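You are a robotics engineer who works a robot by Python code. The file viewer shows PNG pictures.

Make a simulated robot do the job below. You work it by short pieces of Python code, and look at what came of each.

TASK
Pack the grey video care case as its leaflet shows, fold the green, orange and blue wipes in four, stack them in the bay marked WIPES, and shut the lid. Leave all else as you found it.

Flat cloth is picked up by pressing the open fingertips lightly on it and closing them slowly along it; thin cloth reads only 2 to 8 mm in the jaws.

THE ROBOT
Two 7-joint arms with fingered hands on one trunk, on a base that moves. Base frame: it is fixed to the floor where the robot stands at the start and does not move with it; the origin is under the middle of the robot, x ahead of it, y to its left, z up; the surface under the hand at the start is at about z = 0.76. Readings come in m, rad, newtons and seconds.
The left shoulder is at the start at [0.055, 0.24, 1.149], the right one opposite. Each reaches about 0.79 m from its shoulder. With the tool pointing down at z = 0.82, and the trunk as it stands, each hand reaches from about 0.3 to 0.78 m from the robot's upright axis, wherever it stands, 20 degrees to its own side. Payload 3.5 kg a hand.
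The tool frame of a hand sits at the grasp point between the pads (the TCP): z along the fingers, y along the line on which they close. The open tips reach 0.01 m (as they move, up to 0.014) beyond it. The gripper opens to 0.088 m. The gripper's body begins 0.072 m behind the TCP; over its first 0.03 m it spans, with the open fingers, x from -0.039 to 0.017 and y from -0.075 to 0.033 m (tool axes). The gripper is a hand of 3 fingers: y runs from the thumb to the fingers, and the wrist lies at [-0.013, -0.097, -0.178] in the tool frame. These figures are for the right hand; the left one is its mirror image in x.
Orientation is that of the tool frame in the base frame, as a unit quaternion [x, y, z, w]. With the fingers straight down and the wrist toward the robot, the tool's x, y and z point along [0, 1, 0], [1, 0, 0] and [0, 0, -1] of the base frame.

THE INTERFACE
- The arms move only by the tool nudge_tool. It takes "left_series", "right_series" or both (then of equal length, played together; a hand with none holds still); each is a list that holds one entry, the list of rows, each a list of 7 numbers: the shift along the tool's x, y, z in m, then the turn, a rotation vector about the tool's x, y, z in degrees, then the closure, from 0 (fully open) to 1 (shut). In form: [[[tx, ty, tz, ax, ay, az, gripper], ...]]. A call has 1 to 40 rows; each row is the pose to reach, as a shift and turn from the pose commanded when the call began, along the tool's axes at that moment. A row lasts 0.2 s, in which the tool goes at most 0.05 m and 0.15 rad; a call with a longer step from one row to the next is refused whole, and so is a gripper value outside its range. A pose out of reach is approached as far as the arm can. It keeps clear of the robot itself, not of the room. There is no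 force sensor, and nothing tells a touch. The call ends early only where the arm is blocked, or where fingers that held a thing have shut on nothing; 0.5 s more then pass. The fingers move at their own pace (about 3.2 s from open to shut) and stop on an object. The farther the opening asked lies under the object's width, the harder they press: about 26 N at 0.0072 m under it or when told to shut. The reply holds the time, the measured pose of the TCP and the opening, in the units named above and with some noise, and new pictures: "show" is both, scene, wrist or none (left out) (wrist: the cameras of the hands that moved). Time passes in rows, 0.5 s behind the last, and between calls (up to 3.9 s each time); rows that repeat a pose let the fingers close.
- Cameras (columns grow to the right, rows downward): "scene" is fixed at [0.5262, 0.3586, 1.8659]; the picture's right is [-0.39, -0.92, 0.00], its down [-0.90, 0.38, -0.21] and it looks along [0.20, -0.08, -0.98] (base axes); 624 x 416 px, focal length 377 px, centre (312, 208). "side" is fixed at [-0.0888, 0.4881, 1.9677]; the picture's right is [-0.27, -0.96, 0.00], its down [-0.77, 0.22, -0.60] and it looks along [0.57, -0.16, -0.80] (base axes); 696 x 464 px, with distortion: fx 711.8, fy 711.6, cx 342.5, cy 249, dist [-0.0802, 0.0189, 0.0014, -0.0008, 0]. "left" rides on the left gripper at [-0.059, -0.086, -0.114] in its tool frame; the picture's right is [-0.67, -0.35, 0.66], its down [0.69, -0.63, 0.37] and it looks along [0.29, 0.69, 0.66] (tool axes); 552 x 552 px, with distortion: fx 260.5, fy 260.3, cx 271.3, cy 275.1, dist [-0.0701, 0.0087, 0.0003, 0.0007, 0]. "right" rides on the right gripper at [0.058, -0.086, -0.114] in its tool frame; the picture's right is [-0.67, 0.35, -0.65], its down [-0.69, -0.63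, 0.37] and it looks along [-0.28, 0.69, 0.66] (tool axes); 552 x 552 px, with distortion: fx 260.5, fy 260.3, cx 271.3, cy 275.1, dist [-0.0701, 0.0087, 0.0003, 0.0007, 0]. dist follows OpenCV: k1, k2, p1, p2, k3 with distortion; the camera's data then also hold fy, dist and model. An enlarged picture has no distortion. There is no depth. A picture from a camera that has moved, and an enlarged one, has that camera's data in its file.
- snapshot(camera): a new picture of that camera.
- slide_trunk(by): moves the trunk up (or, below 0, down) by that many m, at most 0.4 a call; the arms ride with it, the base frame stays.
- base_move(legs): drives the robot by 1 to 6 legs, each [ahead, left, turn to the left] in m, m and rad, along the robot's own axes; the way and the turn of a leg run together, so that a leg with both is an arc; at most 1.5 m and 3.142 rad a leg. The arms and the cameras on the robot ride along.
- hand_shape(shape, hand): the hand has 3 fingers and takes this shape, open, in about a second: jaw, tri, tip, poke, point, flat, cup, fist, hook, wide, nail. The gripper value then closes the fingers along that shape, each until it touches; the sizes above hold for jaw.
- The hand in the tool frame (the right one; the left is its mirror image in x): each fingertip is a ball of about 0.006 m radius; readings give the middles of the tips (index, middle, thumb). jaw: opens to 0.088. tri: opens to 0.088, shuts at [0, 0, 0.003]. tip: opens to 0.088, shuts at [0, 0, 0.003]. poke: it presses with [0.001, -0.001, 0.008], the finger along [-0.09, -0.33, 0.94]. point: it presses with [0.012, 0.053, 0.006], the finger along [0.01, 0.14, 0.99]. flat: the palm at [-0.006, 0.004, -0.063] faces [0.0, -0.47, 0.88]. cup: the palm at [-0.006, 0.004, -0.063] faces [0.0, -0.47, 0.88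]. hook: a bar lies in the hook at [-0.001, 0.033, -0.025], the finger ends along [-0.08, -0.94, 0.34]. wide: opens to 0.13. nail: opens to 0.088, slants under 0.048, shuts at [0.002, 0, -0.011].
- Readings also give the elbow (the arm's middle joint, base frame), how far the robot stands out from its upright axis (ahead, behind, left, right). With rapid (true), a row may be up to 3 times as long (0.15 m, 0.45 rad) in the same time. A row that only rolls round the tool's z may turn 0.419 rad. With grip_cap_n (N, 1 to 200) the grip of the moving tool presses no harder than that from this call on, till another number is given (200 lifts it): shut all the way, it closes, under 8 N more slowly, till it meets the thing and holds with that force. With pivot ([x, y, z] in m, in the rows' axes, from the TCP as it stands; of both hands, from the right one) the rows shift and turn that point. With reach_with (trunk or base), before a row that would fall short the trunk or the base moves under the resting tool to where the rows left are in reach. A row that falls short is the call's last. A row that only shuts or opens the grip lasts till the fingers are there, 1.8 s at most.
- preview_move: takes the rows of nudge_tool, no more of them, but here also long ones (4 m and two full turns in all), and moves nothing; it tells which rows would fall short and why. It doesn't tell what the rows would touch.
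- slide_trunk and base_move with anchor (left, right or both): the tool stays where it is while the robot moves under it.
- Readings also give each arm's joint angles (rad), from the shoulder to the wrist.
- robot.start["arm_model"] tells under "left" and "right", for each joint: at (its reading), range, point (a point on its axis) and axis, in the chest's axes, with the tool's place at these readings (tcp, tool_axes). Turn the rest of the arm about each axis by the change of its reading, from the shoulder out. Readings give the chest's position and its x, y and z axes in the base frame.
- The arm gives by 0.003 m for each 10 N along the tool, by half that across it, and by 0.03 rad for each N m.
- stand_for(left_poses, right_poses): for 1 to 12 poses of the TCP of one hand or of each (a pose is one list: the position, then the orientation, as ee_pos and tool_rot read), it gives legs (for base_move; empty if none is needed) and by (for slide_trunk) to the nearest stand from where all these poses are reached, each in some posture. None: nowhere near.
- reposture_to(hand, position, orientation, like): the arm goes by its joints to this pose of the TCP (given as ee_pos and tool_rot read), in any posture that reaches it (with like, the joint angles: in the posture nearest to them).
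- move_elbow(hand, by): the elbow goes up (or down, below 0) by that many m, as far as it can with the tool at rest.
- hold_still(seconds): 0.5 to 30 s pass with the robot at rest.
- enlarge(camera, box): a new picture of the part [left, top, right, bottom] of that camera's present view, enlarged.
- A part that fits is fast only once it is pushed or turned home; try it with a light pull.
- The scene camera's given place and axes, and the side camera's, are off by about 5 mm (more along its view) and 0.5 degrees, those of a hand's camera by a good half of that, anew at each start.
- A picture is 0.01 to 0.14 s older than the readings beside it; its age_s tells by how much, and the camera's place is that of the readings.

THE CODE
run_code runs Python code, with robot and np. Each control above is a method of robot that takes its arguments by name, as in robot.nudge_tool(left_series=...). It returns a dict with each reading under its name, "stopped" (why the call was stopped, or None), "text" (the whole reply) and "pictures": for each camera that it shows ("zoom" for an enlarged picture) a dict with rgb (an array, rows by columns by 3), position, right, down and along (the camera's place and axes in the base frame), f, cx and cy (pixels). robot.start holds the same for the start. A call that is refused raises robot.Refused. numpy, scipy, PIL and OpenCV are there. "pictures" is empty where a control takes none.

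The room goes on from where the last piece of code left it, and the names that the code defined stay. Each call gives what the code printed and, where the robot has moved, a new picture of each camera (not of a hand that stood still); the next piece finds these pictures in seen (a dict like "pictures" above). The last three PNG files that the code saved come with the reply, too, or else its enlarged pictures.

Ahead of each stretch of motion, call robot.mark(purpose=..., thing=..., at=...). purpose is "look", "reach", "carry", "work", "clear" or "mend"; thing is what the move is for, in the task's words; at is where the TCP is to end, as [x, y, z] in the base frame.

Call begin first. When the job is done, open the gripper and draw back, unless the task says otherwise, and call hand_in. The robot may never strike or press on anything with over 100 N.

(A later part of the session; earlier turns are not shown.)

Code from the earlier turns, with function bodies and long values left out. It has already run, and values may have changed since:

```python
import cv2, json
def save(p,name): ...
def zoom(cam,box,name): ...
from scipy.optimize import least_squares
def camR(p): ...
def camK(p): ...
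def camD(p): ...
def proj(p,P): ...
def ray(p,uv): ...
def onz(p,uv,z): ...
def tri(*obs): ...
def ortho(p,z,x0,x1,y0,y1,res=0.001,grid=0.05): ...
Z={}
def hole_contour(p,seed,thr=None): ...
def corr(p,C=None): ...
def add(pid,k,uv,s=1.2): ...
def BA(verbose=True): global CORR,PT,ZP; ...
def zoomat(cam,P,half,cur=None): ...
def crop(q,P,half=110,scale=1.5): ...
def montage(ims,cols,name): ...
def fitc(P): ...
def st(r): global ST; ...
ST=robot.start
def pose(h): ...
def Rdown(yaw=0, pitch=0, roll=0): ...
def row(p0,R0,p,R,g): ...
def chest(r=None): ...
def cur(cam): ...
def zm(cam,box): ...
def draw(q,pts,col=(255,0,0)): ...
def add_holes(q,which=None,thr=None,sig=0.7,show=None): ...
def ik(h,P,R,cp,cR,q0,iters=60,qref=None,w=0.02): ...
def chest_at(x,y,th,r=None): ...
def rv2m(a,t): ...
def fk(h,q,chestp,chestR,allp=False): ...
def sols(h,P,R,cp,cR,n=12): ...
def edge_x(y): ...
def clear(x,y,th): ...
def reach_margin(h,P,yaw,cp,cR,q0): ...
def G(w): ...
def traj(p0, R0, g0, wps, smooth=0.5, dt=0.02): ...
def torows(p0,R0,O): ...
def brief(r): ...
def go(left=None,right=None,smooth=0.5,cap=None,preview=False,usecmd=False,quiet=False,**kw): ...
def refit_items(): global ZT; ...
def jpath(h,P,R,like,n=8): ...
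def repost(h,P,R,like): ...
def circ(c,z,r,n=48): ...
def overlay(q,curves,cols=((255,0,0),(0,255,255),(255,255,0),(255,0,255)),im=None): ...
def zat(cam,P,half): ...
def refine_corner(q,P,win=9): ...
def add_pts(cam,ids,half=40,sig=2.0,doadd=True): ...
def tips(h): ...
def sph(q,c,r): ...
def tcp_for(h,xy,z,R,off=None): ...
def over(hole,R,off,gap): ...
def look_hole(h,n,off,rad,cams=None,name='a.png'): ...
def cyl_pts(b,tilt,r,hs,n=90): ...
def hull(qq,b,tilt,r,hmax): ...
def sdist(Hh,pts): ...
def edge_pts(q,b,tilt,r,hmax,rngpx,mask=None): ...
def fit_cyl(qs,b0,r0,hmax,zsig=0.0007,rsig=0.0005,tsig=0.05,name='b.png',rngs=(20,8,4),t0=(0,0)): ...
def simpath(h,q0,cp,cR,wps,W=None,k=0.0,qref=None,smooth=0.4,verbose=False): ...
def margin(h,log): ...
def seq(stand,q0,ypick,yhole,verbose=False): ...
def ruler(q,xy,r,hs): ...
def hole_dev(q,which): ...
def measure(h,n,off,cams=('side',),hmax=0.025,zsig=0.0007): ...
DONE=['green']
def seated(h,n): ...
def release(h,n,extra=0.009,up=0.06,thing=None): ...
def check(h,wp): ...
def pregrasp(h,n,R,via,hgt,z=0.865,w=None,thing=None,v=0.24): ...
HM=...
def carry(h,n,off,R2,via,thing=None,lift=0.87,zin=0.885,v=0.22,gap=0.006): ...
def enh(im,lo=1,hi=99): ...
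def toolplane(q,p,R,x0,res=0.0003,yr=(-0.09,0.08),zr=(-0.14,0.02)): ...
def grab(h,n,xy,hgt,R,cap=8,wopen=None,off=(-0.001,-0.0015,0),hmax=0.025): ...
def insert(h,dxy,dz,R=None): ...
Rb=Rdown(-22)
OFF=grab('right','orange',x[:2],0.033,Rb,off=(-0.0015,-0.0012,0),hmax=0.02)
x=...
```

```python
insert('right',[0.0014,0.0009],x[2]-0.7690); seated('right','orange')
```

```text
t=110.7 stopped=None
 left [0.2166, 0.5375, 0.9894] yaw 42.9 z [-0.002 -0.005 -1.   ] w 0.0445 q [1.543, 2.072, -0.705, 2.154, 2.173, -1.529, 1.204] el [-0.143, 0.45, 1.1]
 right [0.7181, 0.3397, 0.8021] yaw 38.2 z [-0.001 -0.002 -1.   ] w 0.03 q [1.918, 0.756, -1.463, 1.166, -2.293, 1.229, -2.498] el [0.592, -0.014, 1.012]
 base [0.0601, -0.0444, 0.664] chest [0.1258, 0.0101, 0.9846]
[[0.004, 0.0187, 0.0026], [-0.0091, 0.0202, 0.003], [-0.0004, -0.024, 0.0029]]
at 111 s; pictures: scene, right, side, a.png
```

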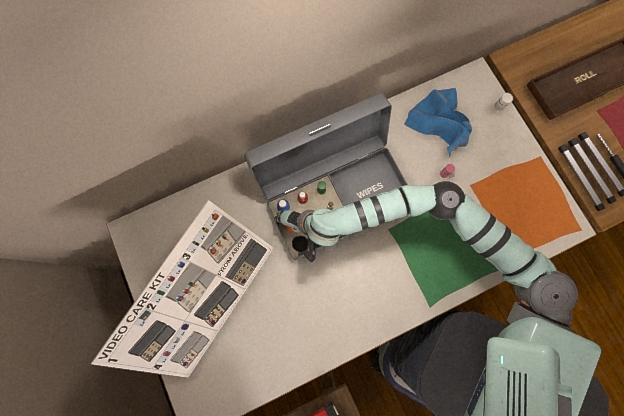

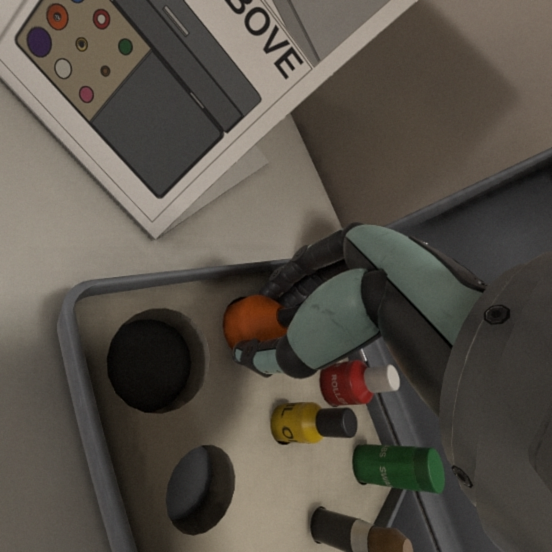

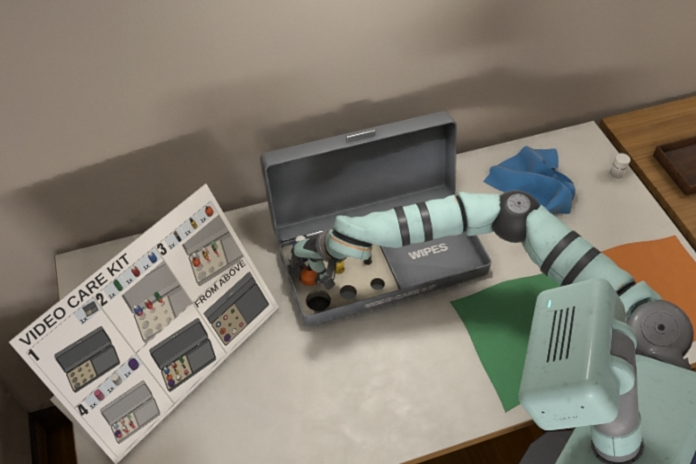

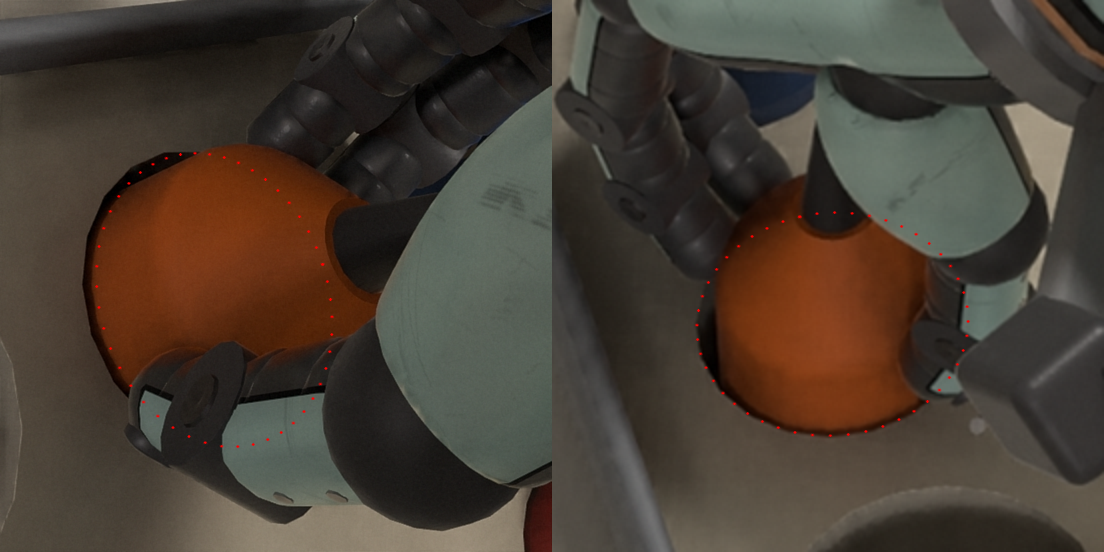

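```python
release('right','orange',extra=0.003,up=0.066,thing='orange blower'); DONE.append('orange')
Rb=Rdown(-12)
x=pregrasp('right','pink',Rb,[([0.695,0.25,0.888],Rdown(33)),([0.69,0.02,0.885],Rdown(8))],0.044,z=0.85,w=0.052,thing='pink splices tube')
```

```text
sim [ 1.94  2.2  -1.8   2.36 -2.58  1.46 -1.95] err 0.0 (0.15, 4) elbow zmin 1.05
17 rows: every row is in reach
right fingertips at the last pose, as now bent (base frame): [[0.72, -0.153, 0.804], [0.718, -0.168, 0.803], [0.667, -0.146, 0.804]]
t=117.8 stopped=None
 left [0.2171, 0.5366, 0.9898] yaw 42.9 z [-0.003 -0.003 -1.   ] w 0.0445 q [1.543, 2.066, -0.702, 2.149, 2.173, -1.536, 1.206] el [-0.142, 0.451, 1.098]
 right [0.6933, -0.152, 0.85] yaw -12.0 z [ 0.005  0.004 -1.   ] w 0.0511 q [1.965, 2.244, -1.641, 2.353, -2.484, 1.583, -2.105] el [0.453, -0.395, 1.066]
 base [0.0601, -0.0444, 0.664] chest [0.1256, 0.0085, 0.9838]
bottom [ 0.691  -0.1531  0.763 ] tilt deg (top toward +x,+y) [0. 0.] dia 0.0269 sd [0.0002 0.0002 0.0003 0.002  0.002  0.0001]
[ 0.6912 -0.1532]
at 118 s; pictures: scene, right, side, a.png
```

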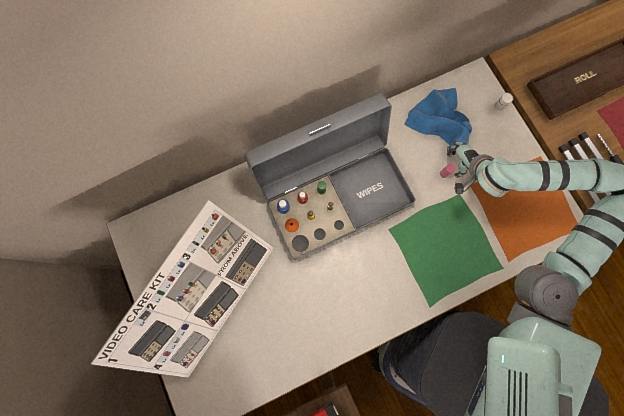

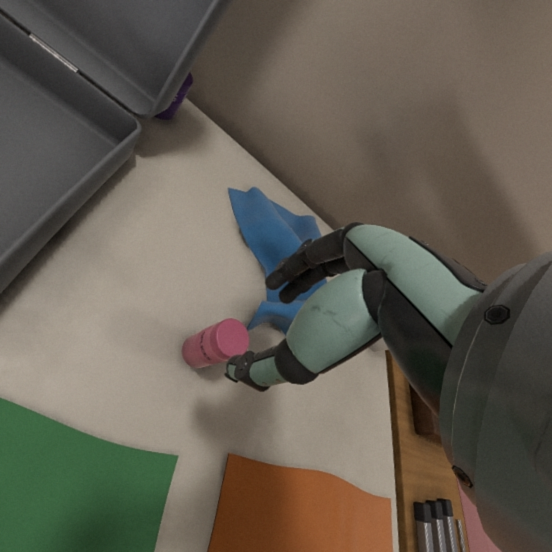

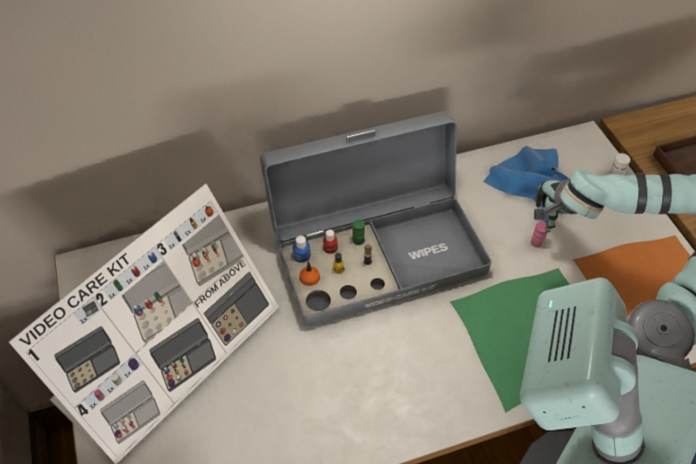

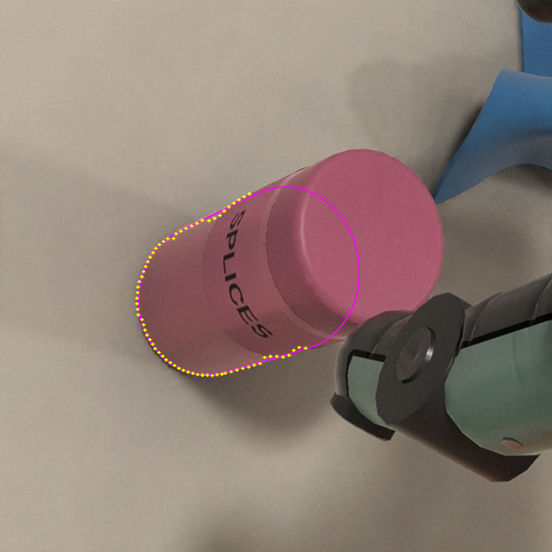

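```python
Z['r_purple2']=zm('right',[120,50,220,150]); save(Z['r_purple2'],'c.png')
OFF=grab('right','pink',x[:2],0.044,Rb,off=(-0.0015,-0.0012,0),hmax=0.022)
if 0.017<ST['right_grip_width']<0.029 and abs(OFF[:2]).max()<0.005:
  if carry('right','pink',OFF,Rdown(42),[([0.68,-0.08,0.878],Rdown(-2)),([0.664,0.18,0.878],Rdown(39))],thing='pink splices tube',lift=0.86,zin=0.868,v=0.2):
    d,x=measure('right','pink',OFF,hmax=0.022)
```

```text
t=121.1 stopped=None
 left [0.2171, 0.5366, 0.9898] yaw 42.9 z [-0.003 -0.003 -1.   ] w 0.0445 q [1.543, 2.066, -0.702, 2.15, 2.173, -1.536, 1.206] el [-0.142, 0.451, 1.098]
 right [0.693, -0.1525, 0.8067] yaw -12.0 z [ 0.001 -0.007 -1.   ] w 0.0222 q [1.888, 2.201, -1.74, 2.363, -2.571, 1.463, -1.944] el [0.464, -0.389, 1.068]
 base [0.0601, -0.0444, 0.664] chest [0.1256, 0.0085, 0.9837]
[[0.0048, 0.0148, 0.0028], [-0.0096, 0.0158, 0.0035], [-0.0007, -0.0203, 0.0017]]
bottom [ 0.6912 -0.1529  0.763 ] tilt deg (top toward +x,+y) [-0.1 -0.1] dia 0.0269 sd [0.0002 0.0002 0.0003 0.0091 0.0092 0.0001]
off [-0.0005 -0.0018  0.0437]
sim [ 1.95  1.22 -1.48  1.85 -2.34  1.31 -2.36] err 0.0 (0.15, 4) elbow zmin 1.051
19 rows: every row is in reach
right fingertips at the last pose, as now bent (base frame): [[0.674, 0.228, 0.807], [0.684, 0.217, 0.807], [0.651, 0.201, 0.808]]
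t=125.0 stopped=None
 left [0.2168, 0.5372, 0.9895] yaw 42.9 z [-0.002 -0.005 -1.   ] w 0.0445 q [1.539, 2.068, -0.707, 2.154, 2.169, -1.527, 1.204] el [-0.143, 0.45, 1.1]
 right [0.6654, 0.2151, 0.8405] yaw 42.4 z [ 0.001  0.002 -1.   ] w 0.0203 q [1.977, 1.229, -1.508, 1.869, -2.325, 1.286, -2.334] el [0.61, -0.148, 1.059]
 base [0.0601, -0.0444, 0.664] chest [0.1255, 0.0093, 0.9854]
bottom [0.6635 0.2149 0.7969] tilt deg (top toward +x,+y) [ 0.4 -0.3] dia 0.0269 sd [0.0005 0.0002 0.0007 0.0192 0.0145 0.0001]
pred [0.6645 0.2137 0.7968] dev [-1.5208  0.0908] 1 HAND corr mm [ 2.6436 -2.8467] gap 0.007219530589961387
bottom [0.665  0.2149 0.7969] tilt deg (top toward +x,+y) [ 0.1 -0.3] dia 0.027 sd [0.0003 0.0002 0.0003 0.0188 0.0147 0.0001]
side corr mm [ 2.6289 -2.9361]
at 125 s; pictures: scene, right, side, c.png, a.png
```

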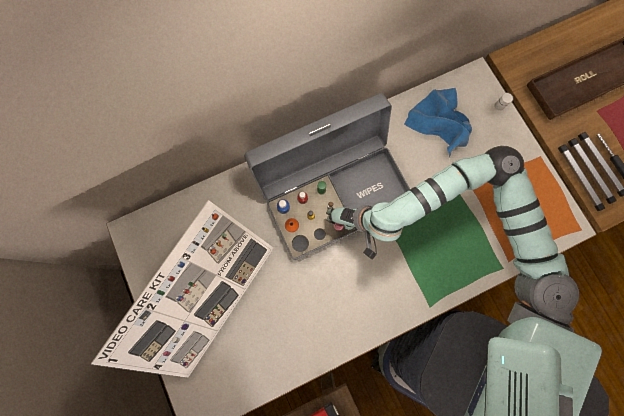

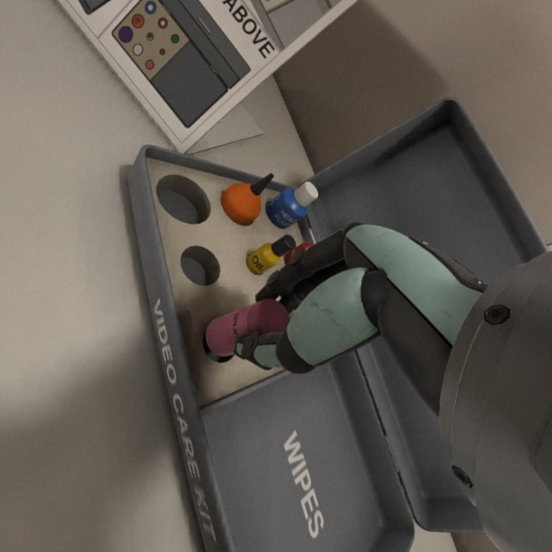

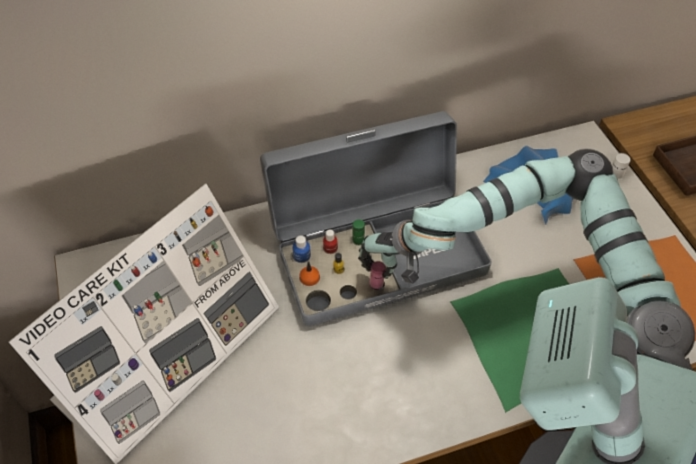

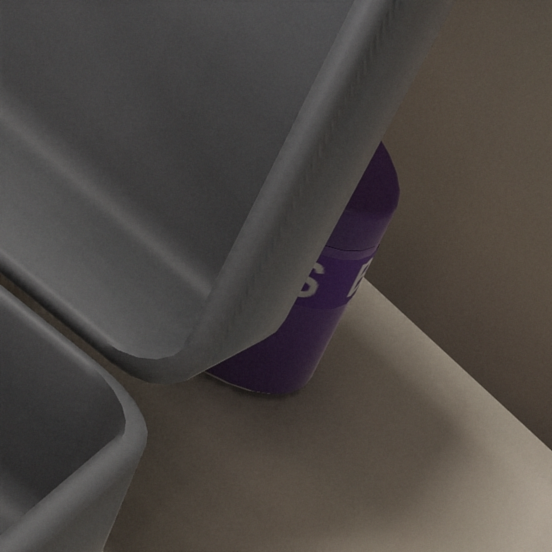

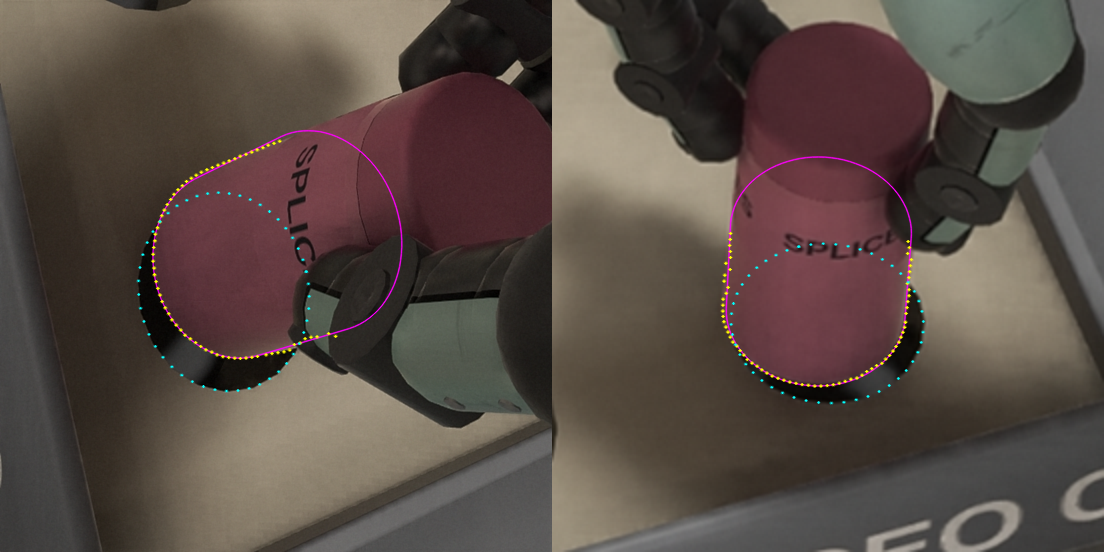

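```python
insert('right',[0.0026,-0.0029],x[2]-0.7677); seated('right','pink')
```

```text
t=127.0 stopped=None
 left [0.2165, 0.5371, 0.9897] yaw 42.9 z [-0.002 -0.005 -1.   ] w 0.0445 q [1.539, 2.07, -0.707, 2.154, 2.168, -1.527, 1.204] el [-0.143, 0.45, 1.1]
 right [0.6686, 0.212, 0.812] yaw 42.2 z [-0.     0.004 -1.   ] w 0.0207 q [1.916, 1.222, -1.522, 1.873, -2.377, 1.237, -2.285] el [0.613, -0.149, 1.045]
 base [0.0601, -0.0444, 0.664] chest [0.1252, 0.0092, 0.9855]
[[0.0048, 0.0148, 0.0028], [-0.0092, 0.0152, 0.0044], [0.0006, -0.019, 0.003]]
at 127 s; pictures: scene, right, side, a.png
```

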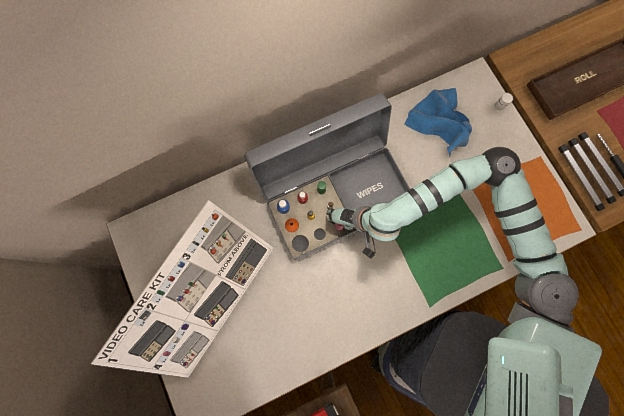

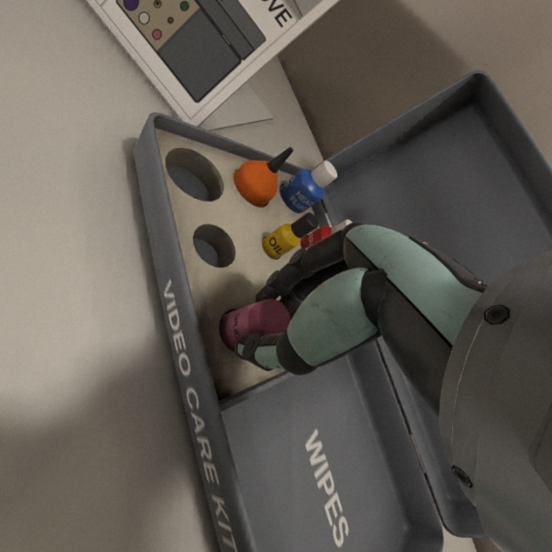

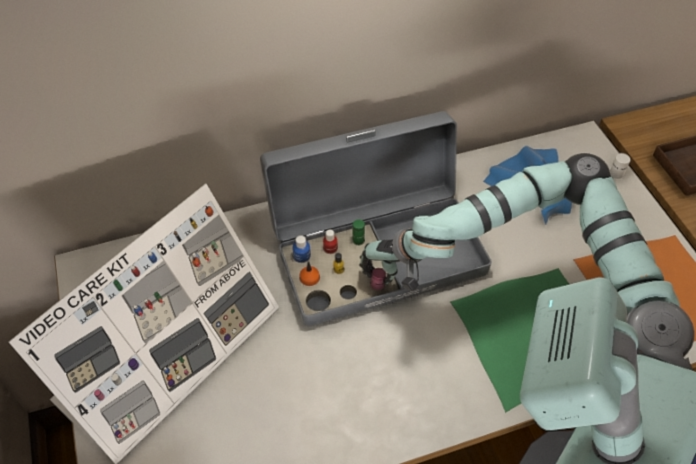

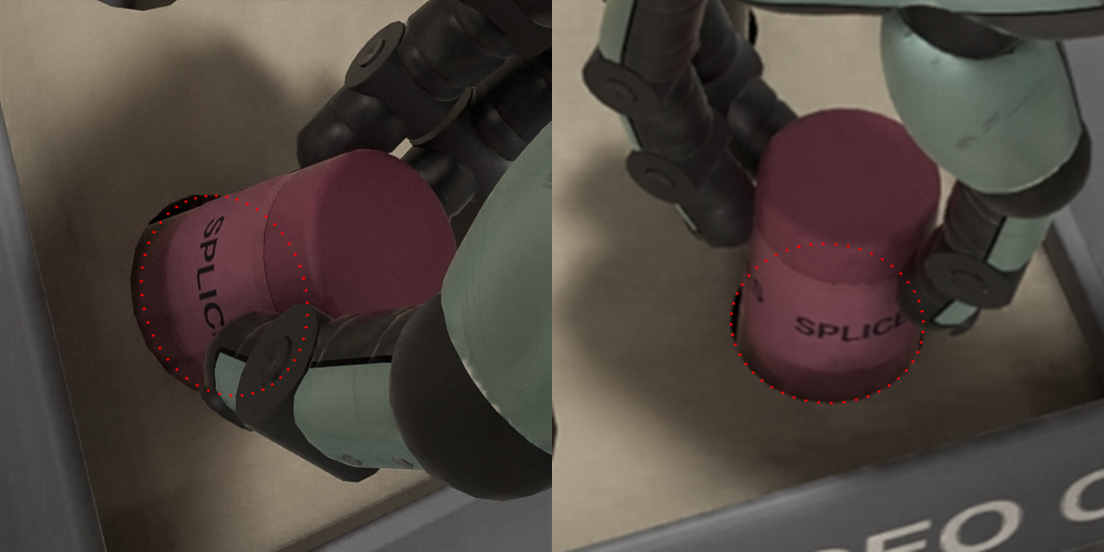

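```python
release('right','pink',extra=0.007,up=0.045,thing='pink splices tube'); DONE.append('pink')
Rb=Rdown(-36)
x=pregrasp('right','white',Rb,[([0.675,0.12,0.88],Rdown(30)),([0.73,-0.14,0.885],Rdown(-10))],0.043,z=0.85,w=0.056,thing='white grease jar')
```

```text
sim [ 2.02  2.21 -2.07  1.4  -2.13  1.05 -2.35] err 0.0 (0.26, 2) elbow zmin 1.054
20 rows: every row is in reach
right fingertips at the last pose, as now bent (base frame): [[0.848, -0.431, 0.803], [0.84, -0.443, 0.803], [0.809, -0.408, 0.804]]
t=134.1 stopped=None
 left [0.2174, 0.5362, 0.99] yaw 42.9 z [-0.003 -0.003 -1.   ] w 0.0445 q [1.539, 2.065, -0.705, 2.15, 2.168, -1.531, 1.206] el [-0.142, 0.451, 1.099]
 right [0.8281, -0.4224, 0.8498] yaw -36.3 z [ 0.002  0.001 -1.   ] w 0.0558 q [2.004, 2.243, -1.897, 1.388, -2.157, 1.206, -2.491] el [0.454, -0.398, 1.058]
 base [0.0601, -0.0444, 0.664] chest [0.1254, 0.0077, 0.985]
bottom [ 0.8259 -0.4214  0.763 ] tilt deg (top toward +x,+y) [-0. -0.] dia 0.0323 sd [0.0001 0.0003 0.0003 0.002  0.002  0.0002]
[ 0.826  -0.4215]
at 134 s; pictures: scene, right, side, a.png
```

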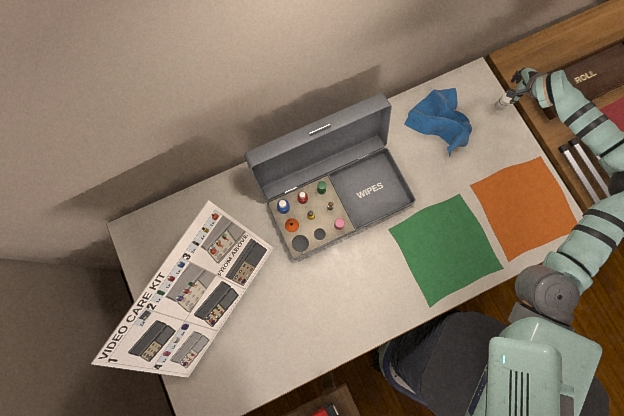

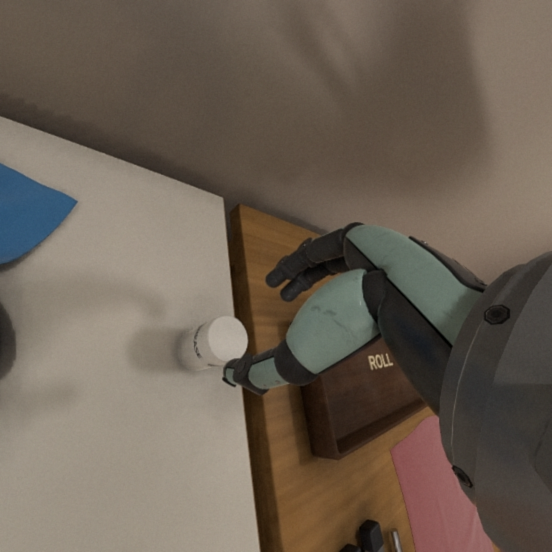

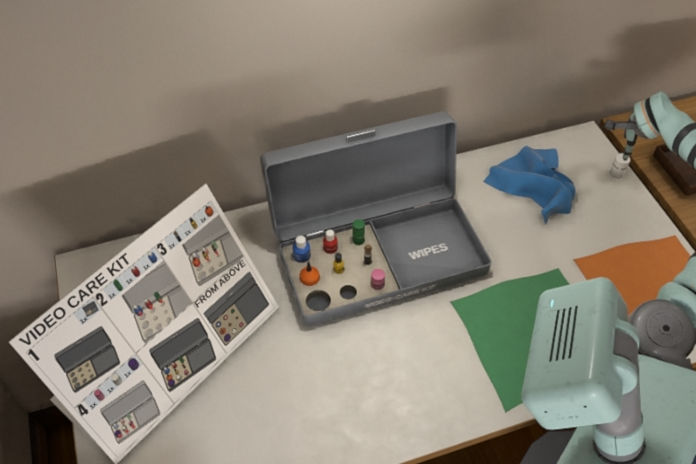

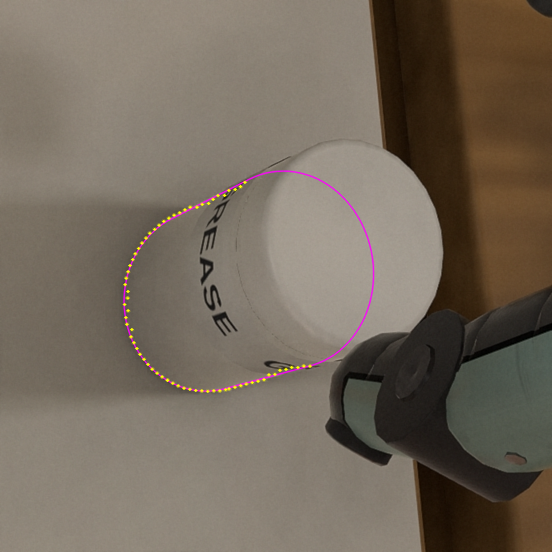

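```python
OFF=grab('right','white',x[:2],0.043,Rb,off=(-0.0015,-0.0012,0),hmax=0.022)
if 0.022<ST['right_grip_width']<0.034 and abs(OFF[:2]).max()<0.005:
  if carry('right','white',OFF,Rdown(42),[([0.78,-0.33,0.885],Rdown(-27)),([0.68,-0.02,0.89],Rdown(8)),([0.655,0.245,0.887],Rdown(40))],thing='white grease jar',lift=0.86,zin=0.872,v=0.22):
    d,x=measure('right','white',OFF,hmax=0.022)
```

```text
t=137.3 stopped=None
 left [0.2174, 0.5361, 0.99] yaw 42.9 z [-0.003 -0.003 -1.   ] w 0.0445 q [1.539, 2.065, -0.707, 2.15, 2.168, -1.529, 1.206] el [-0.142, 0.451, 1.1]
 right [0.8276, -0.4208, 0.806] yaw -35.7 z [-0.001  0.002 -1.   ] w 0.0273 q [2.047, 2.222, -2.068, 1.401, -2.14, 1.061, -2.367] el [0.459, -0.396, 1.052]
 base [0.0601, -0.0444, 0.664] chest [0.1254, 0.0076, 0.9854]
[[0.0051, 0.0177, 0.0028], [-0.0103, 0.0198, 0.0024], [0.0, -0.0193, 0.0022]]
bottom [ 0.8266 -0.4219  0.763 ] tilt deg (top toward +x,+y) [-0.1 -0.2] dia 0.032 sd [0.0002 0.0003 0.0003 0.0093 0.0097 0.0001]
off [-0.0015 -0.0001  0.043 ]
sim [ 1.97  1.01 -1.48  1.64 -2.34  1.33 -2.37] err 0.0 (0.21, 2) elbow zmin 1.045
27 rows: every row is in reach
right fingertips at the last pose, as now bent (base frame): [[0.672, 0.292, 0.804], [0.684, 0.282, 0.804], [0.647, 0.263, 0.805]]
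t=143.3 stopped=None
 left [0.2166, 0.5374, 0.9895] yaw 42.9 z [-0.002 -0.005 -1.   ] w 0.0445 q [1.543, 2.07, -0.705, 2.154, 2.173, -1.529, 1.204] el [-0.143, 0.45, 1.1]
 right [0.6622, 0.2768, 0.8371] yaw 41.8 z [ 0.    -0.004 -1.   ] w 0.0257 q [1.963, 1.019, -1.457, 1.662, -2.358, 1.351, -2.374] el [0.609, -0.086, 1.044]
 base [0.0601, -0.0444, 0.664] chest [0.1258, 0.0098, 0.9846]
bottom [0.6621 0.2754 0.7943] tilt deg (top toward +x,+y) [ 0.5 -0.3] dia 0.0324 sd [0.0005 0.0002 0.0007 0.0187 0.0138 0.0001]
pred [0.6632 0.2754 0.7941] dev [-1.6533  0.3514] 1 HAND corr mm [ 1.1333 -1.2049] gap 0.004616326026117501
bottom [0.6637 0.2753 0.7944] tilt deg (top toward +x,+y) [ 0.2 -0.1] dia 0.0326 sd [0.0003 0.0002 0.0003 0.0191 0.0136 0.0001]
side corr mm [ 1.1954 -1.4851]
at 143 s; pictures: scene, right, side, a.png
```

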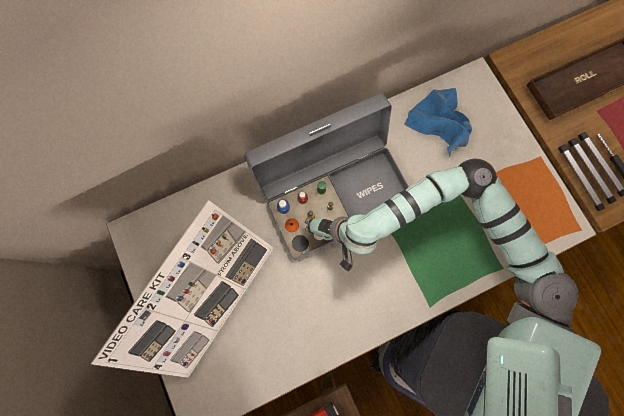

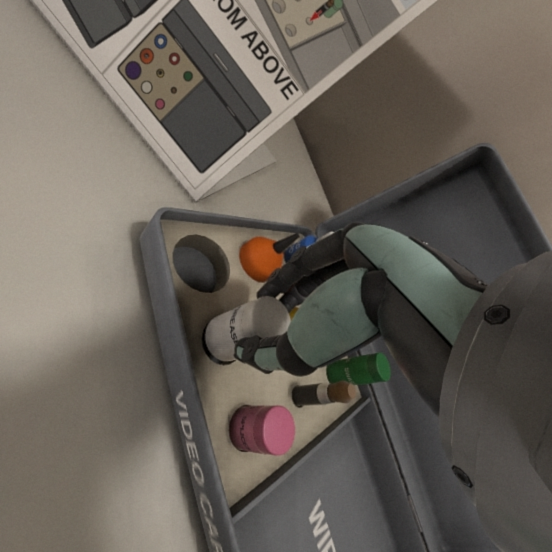

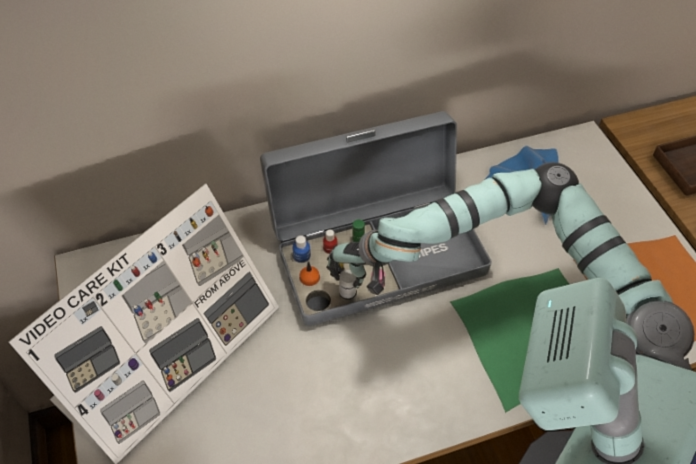

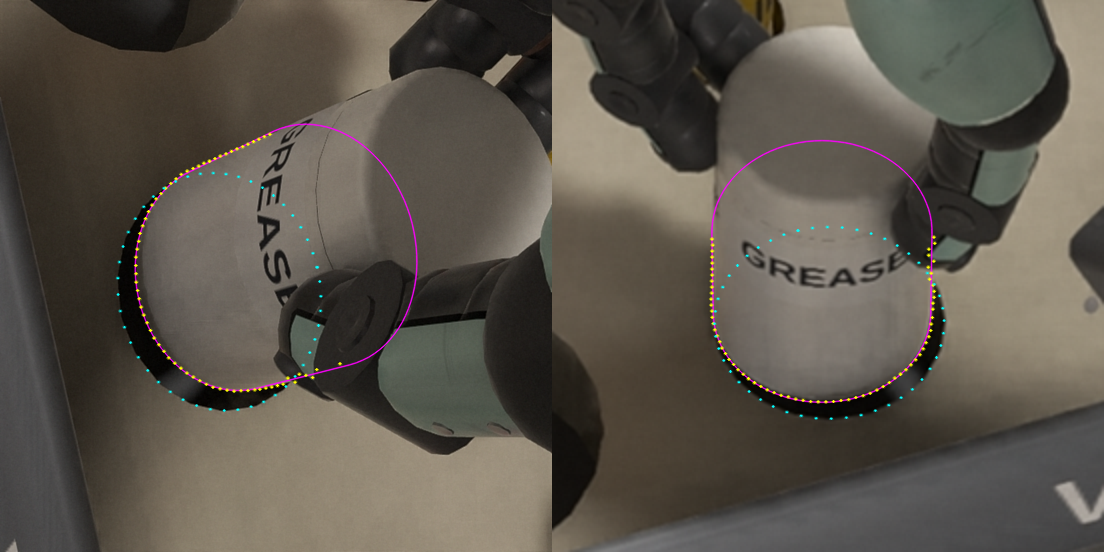

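```python
insert('right',[0.0012,-0.0013],x[2]-0.7677); seated('right','white')
ex=PT['h_blue']-PT['h_purple']; ex/=np.linalg.norm(ex); ey=np.array([-ex[1],ex[0],0]); print(ex,ey)
C0=np.array([0.8185,0.1835,0.0])
def lid_edges(u0,z0,ang,L,D,y0,y1,rc=0.01):
    a=np.radians(ang); dl=-np.cos(a)*ex+np.sin(a)*np.array([0,0,1.]); dn=np.sin(a)*ex+np.cos(a)*np.array([0,0,1.])
    Hn=C0+u0*ex+[0,0,z0]; out=[]
    t=np.linspace(0,np.pi/2,6); ring=[]
    for cl,cy,a0 in [(L-rc,y1-rc,0),(rc,y1-rc,90),(rc,y0+rc,180),(L-rc,y0+rc,270)]:
        ring+=[(cl+rc*np.cos(s+np.radians(a0)),cy+rc*np.sin(s+np.radians(a0))) for s in t]
    ring=np.array(ring+[ring[0]]); ring=np.vstack([np.linspace(ring[i],ring[i+1],max(2,int(np.linalg.norm(ring[i+1]-ring[i])/0.002))) for i in range(len(ring)-1)])
    return [Hn+ring[:,:1]*dl+ring[:,1:]*ey+d*dn for d in (0,D)]
LID=dict(u0=0.005,z0=0.806,ang=102,L=0.19,D=0.055,y0=-0.198,y1=0.198)
E=lid_edges(**LID)
montage([overlay(Z[k],E) for k in ('r_purple','r_purple2','r_lid','sc_lid')],2,'b.png')
```

```text
t=145.2 stopped=None
 left [0.2165, 0.5374, 0.9895] yaw 42.9 z [-0.002 -0.005 -1.   ] w 0.0445 q [1.543, 2.07, -0.705, 2.154, 2.173, -1.529, 1.204] el [-0.143, 0.45, 1.1]
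 right [0.6639, 0.2752, 0.8108] yaw 41.8 z [ 0.    -0.004 -1.   ] w 0.0257 q [1.916, 1.011, -1.468, 1.667, -2.396, 1.309, -2.332] el [0.611, -0.086, 1.031]
 base [0.0601, -0.0444, 0.664] chest [0.1257, 0.0098, 0.9846]
[[0.0051, 0.0177, 0.0028], [-0.0099, 0.019, 0.0026], [0.0011, -0.0205, 0.0021]]
[ 0.999   0.0446 -0.    ] [-0.0446  0.999   0.    ]
at 145 s; pictures: scene, right, side, a.png, b.png
```

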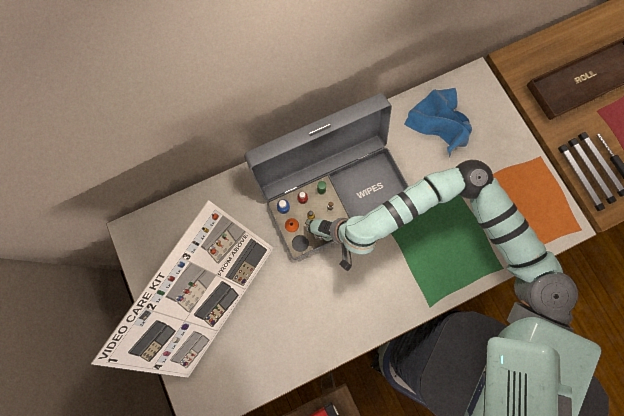

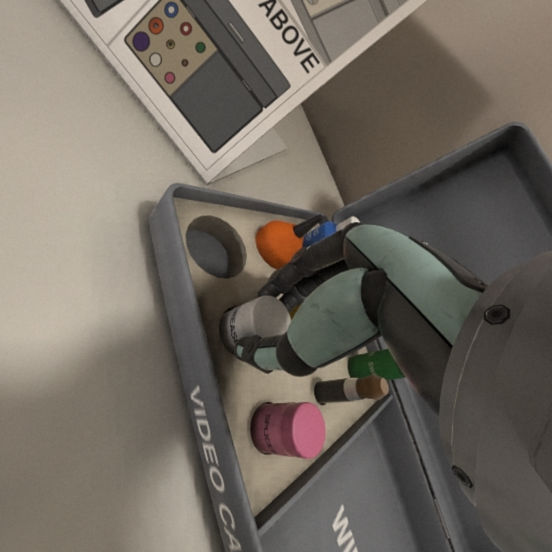

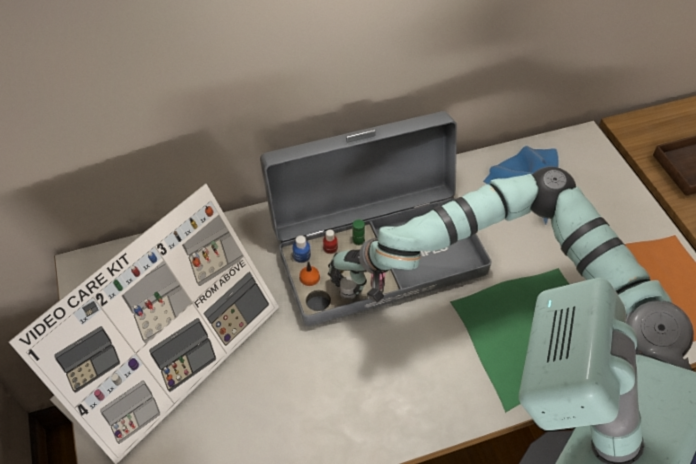

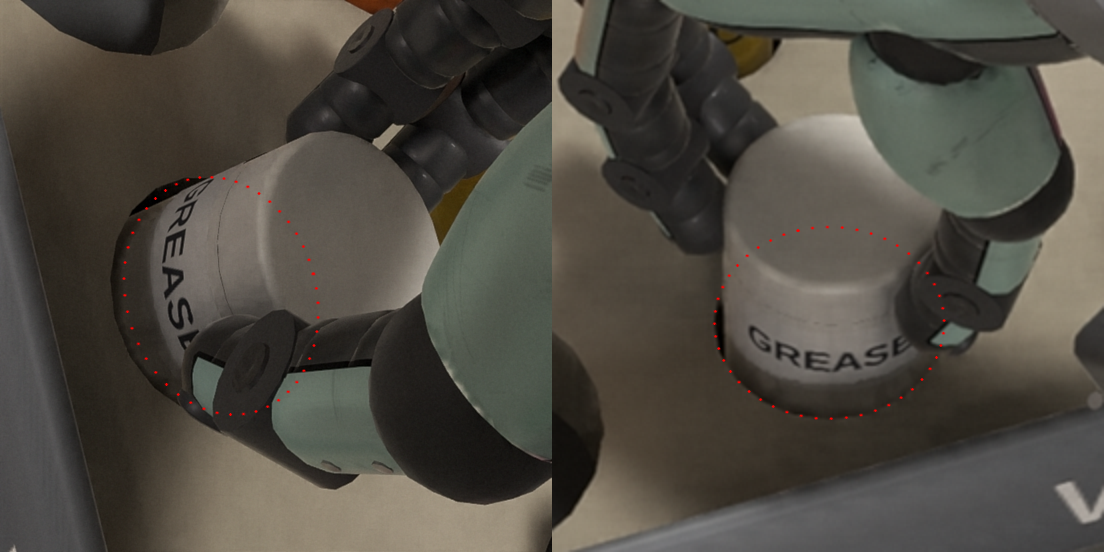

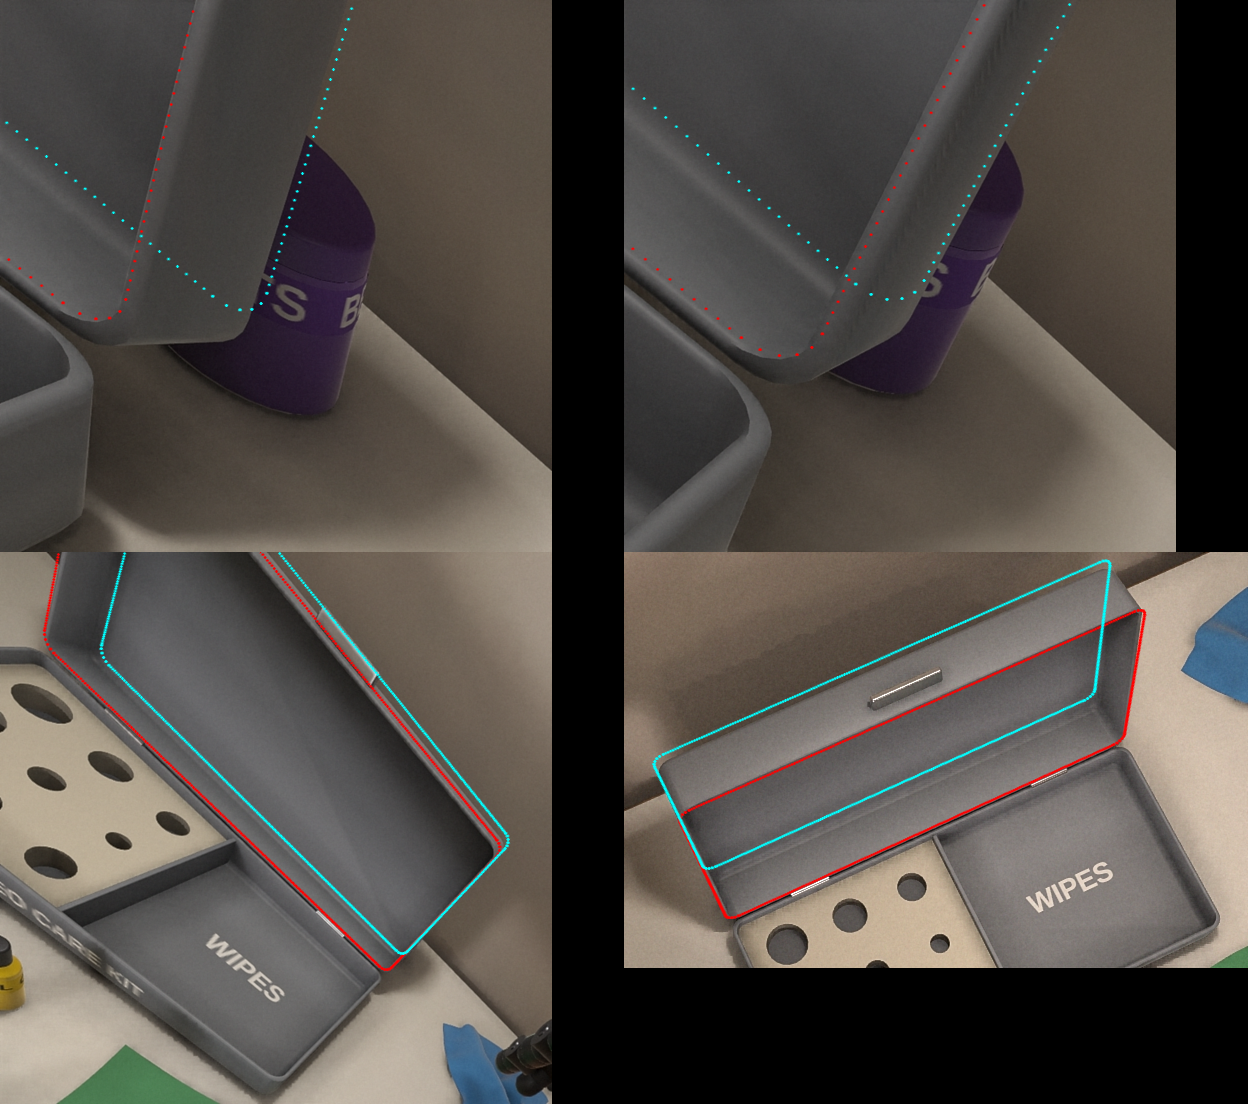

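```python
sil={'r_purple':[(346,0),(306,135),(270,255),(250,322),(243,335),(225,342),(150,345),(100,345)],
'r_purple2':[(452,0),(380,140),(330,240),(283,325),(240,350),(190,378),(160,383)],
'sc_lid':[(45,207),(250,118),(475,18),(490,20),(505,38),(518,58),(510,130),(500,190),(35,220),(60,275),(100,358)],
'si_lid':[(70,119),(300,66),(515,17),(530,25),(547,48),(545,140),(541,225),(60,133),(80,240),(100,325)],
'r_lid':[(268,0),(503,288),(502,302),(450,360),(390,420),(65,0),(45,88)]}
QQ={k:corr(Z[k]) for k in sil}
def fl(x):
    P=np.vstack(lid_edges(*x))[::1]; r=[]
    for k,pts in sil.items():
        U=proj(QQ[k],P); Hh=U[cv2.convexHull(U.astype(np.float32),returnPoints=False).ravel()]
        r+=list(sdist(Hh,np.array(pts,float))/(3 if 'purple' in k else 1.5))
    return np.array(r)
s=least_squares(fl,[0.005,0.802,102,0.19,0.05,-0.2,0.2,0.012],x_scale=[.001,.001,.3,.001,.001,.001,.001,.001],loss='soft_l1',diff_step=1e-4); print(s.x,s.cost)
LX=s.x; E=lid_edges(*LX)
montage([overlay(Z[k],E) for k in ('r_purple','r_purple2','r_lid','si_lid')],2,'b.png')
u0,z0,ang,LL,LD,ly0,ly1,lrc=LX; a=np.radians(ang); dl=-np.cos(a)*ex+np.sin(a)*np.array([0,0,1.]); dn=np.sin(a)*ex+np.cos(a)*np.array([0,0,1.]); Hn=C0+u0*ex+[0,0,z0]
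print(Hn+ly0*ey+LD*dn,Hn+ly0*ey+LD*dn+LL*dl)
```

```text
[  0.0044   0.802  104.2005   0.1899   0.0443  -0.2004   0.1971   0.0102] 7.255166500894972
[ 0.8748 -0.0146  0.7911] [ 0.9213 -0.0125  0.9752]
at 145 s; pictures: b.png
```

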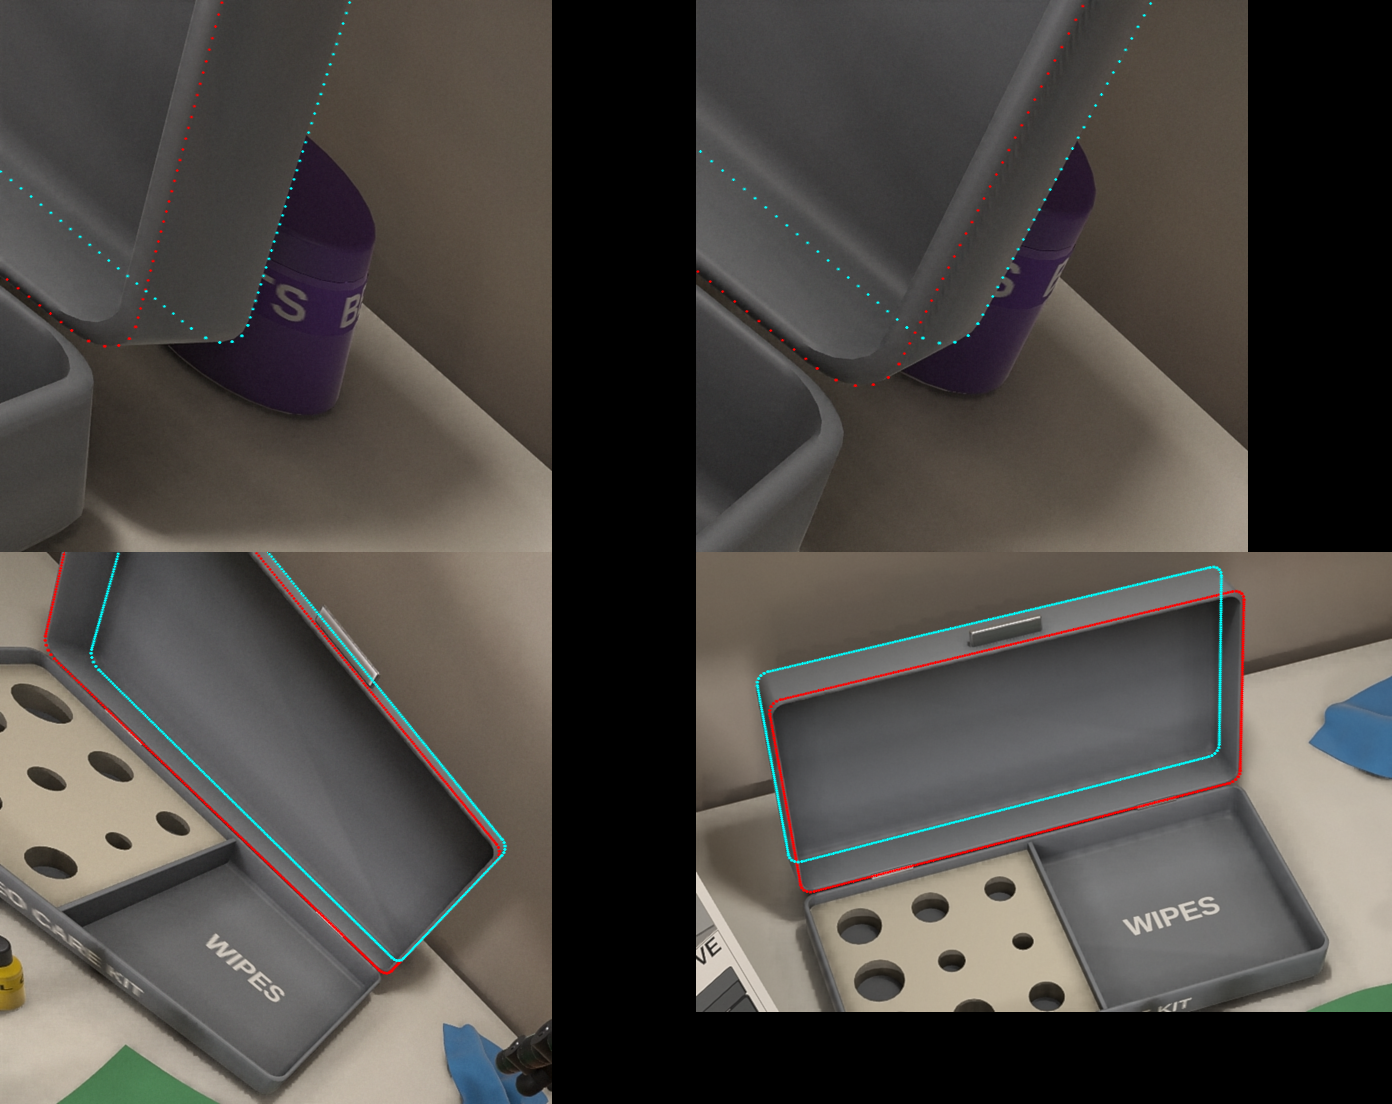

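```python
def handS(w,h='right'):
    yf=w/2+0.006; S=[]
    def seg(a,b,ra,rb,n=4):
        for t in np.linspace(0,1,n): S.append([*(np.array(a)*(1-t)+np.array(b)*t),ra*(1-t)+rb*t])
    for x,xm in ((0.005,0.004),(-0.009,-0.015)):
        tip=(x,yf,0.003); dip=(x*0.8+xm*0.2,0.027+(yf-0.018)*0.72,-0.010); pip=((x+xm)/2,0.034+(yf-0.018)*0.6,-0.027); mcp=(xm,0.026,-0.060)
        seg(tip,dip,0.0065,0.008,3); seg(dip,pip,0.008,0.009,3); seg(pip,mcp,0.009,0.011,4)
    for x in (0.003,-0.011,-0.025): seg((x,0.019,-0.068),(x,-0.04,-0.100),0.014,0.015,6)
    ip=(0.0,-0.032-(yf-0.0227)*0.55,-0.018); mc=(0.002,-0.037-(yf-0.0227)*0.35,-0.046)
    seg((0,-yf,0.002),ip,0.0075,0.0095,4); seg(ip,mc,0.0095,0.012,4); seg(mc,(0.003,-0.028,-0.070),0.012,0.017,3)
    ax=np.array([0,0.6,0.8]); b=np.array([0,0.8,-0.6])
    for c,r in ((np.array([-0.013,-0.050,-0.115]),0.032),):
        for t in np.linspace(0,2*np.pi,14,endpoint=False): S.append([*(c+r*(np.cos(t)*np.array([1,0,0])+np.sin(t)*b)),0.010])
    seg((-0.013,-0.070,-0.142),(-0.013,-0.097,-0.178),0.040,0.050,3)
    seg((0.062,-0.094,-0.122),(0.015,-0.078,-0.135),0.017,0.010,5)
    S=np.array(S)
    if h=='left': S[:,0]*=-1
    return S
S=handS(0.062); Wd=HM['p']+HM['R'].apply(S[:,:3])
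ims=[]
for k in ('scene','side','right'):
    q=HM[k]; im=q['rgb'].copy()
    for c,r in zip(Wd,S[:,3]):
        if k=='right' and np.linalg.norm(c-q['position'])<0.07: continue
        U=proj(corr(q),sph(q,c,r)); cv2.polylines(im,[(U*8).astype(np.int32)],True,(255,0,0),1,cv2.LINE_AA,3)
    ims.append(cv2.addWeighted(im,0.5,q['rgb'],0.5,0))
montage(ims,2,'a.png')
```

```text
at 145 s; pictures: a.png
```

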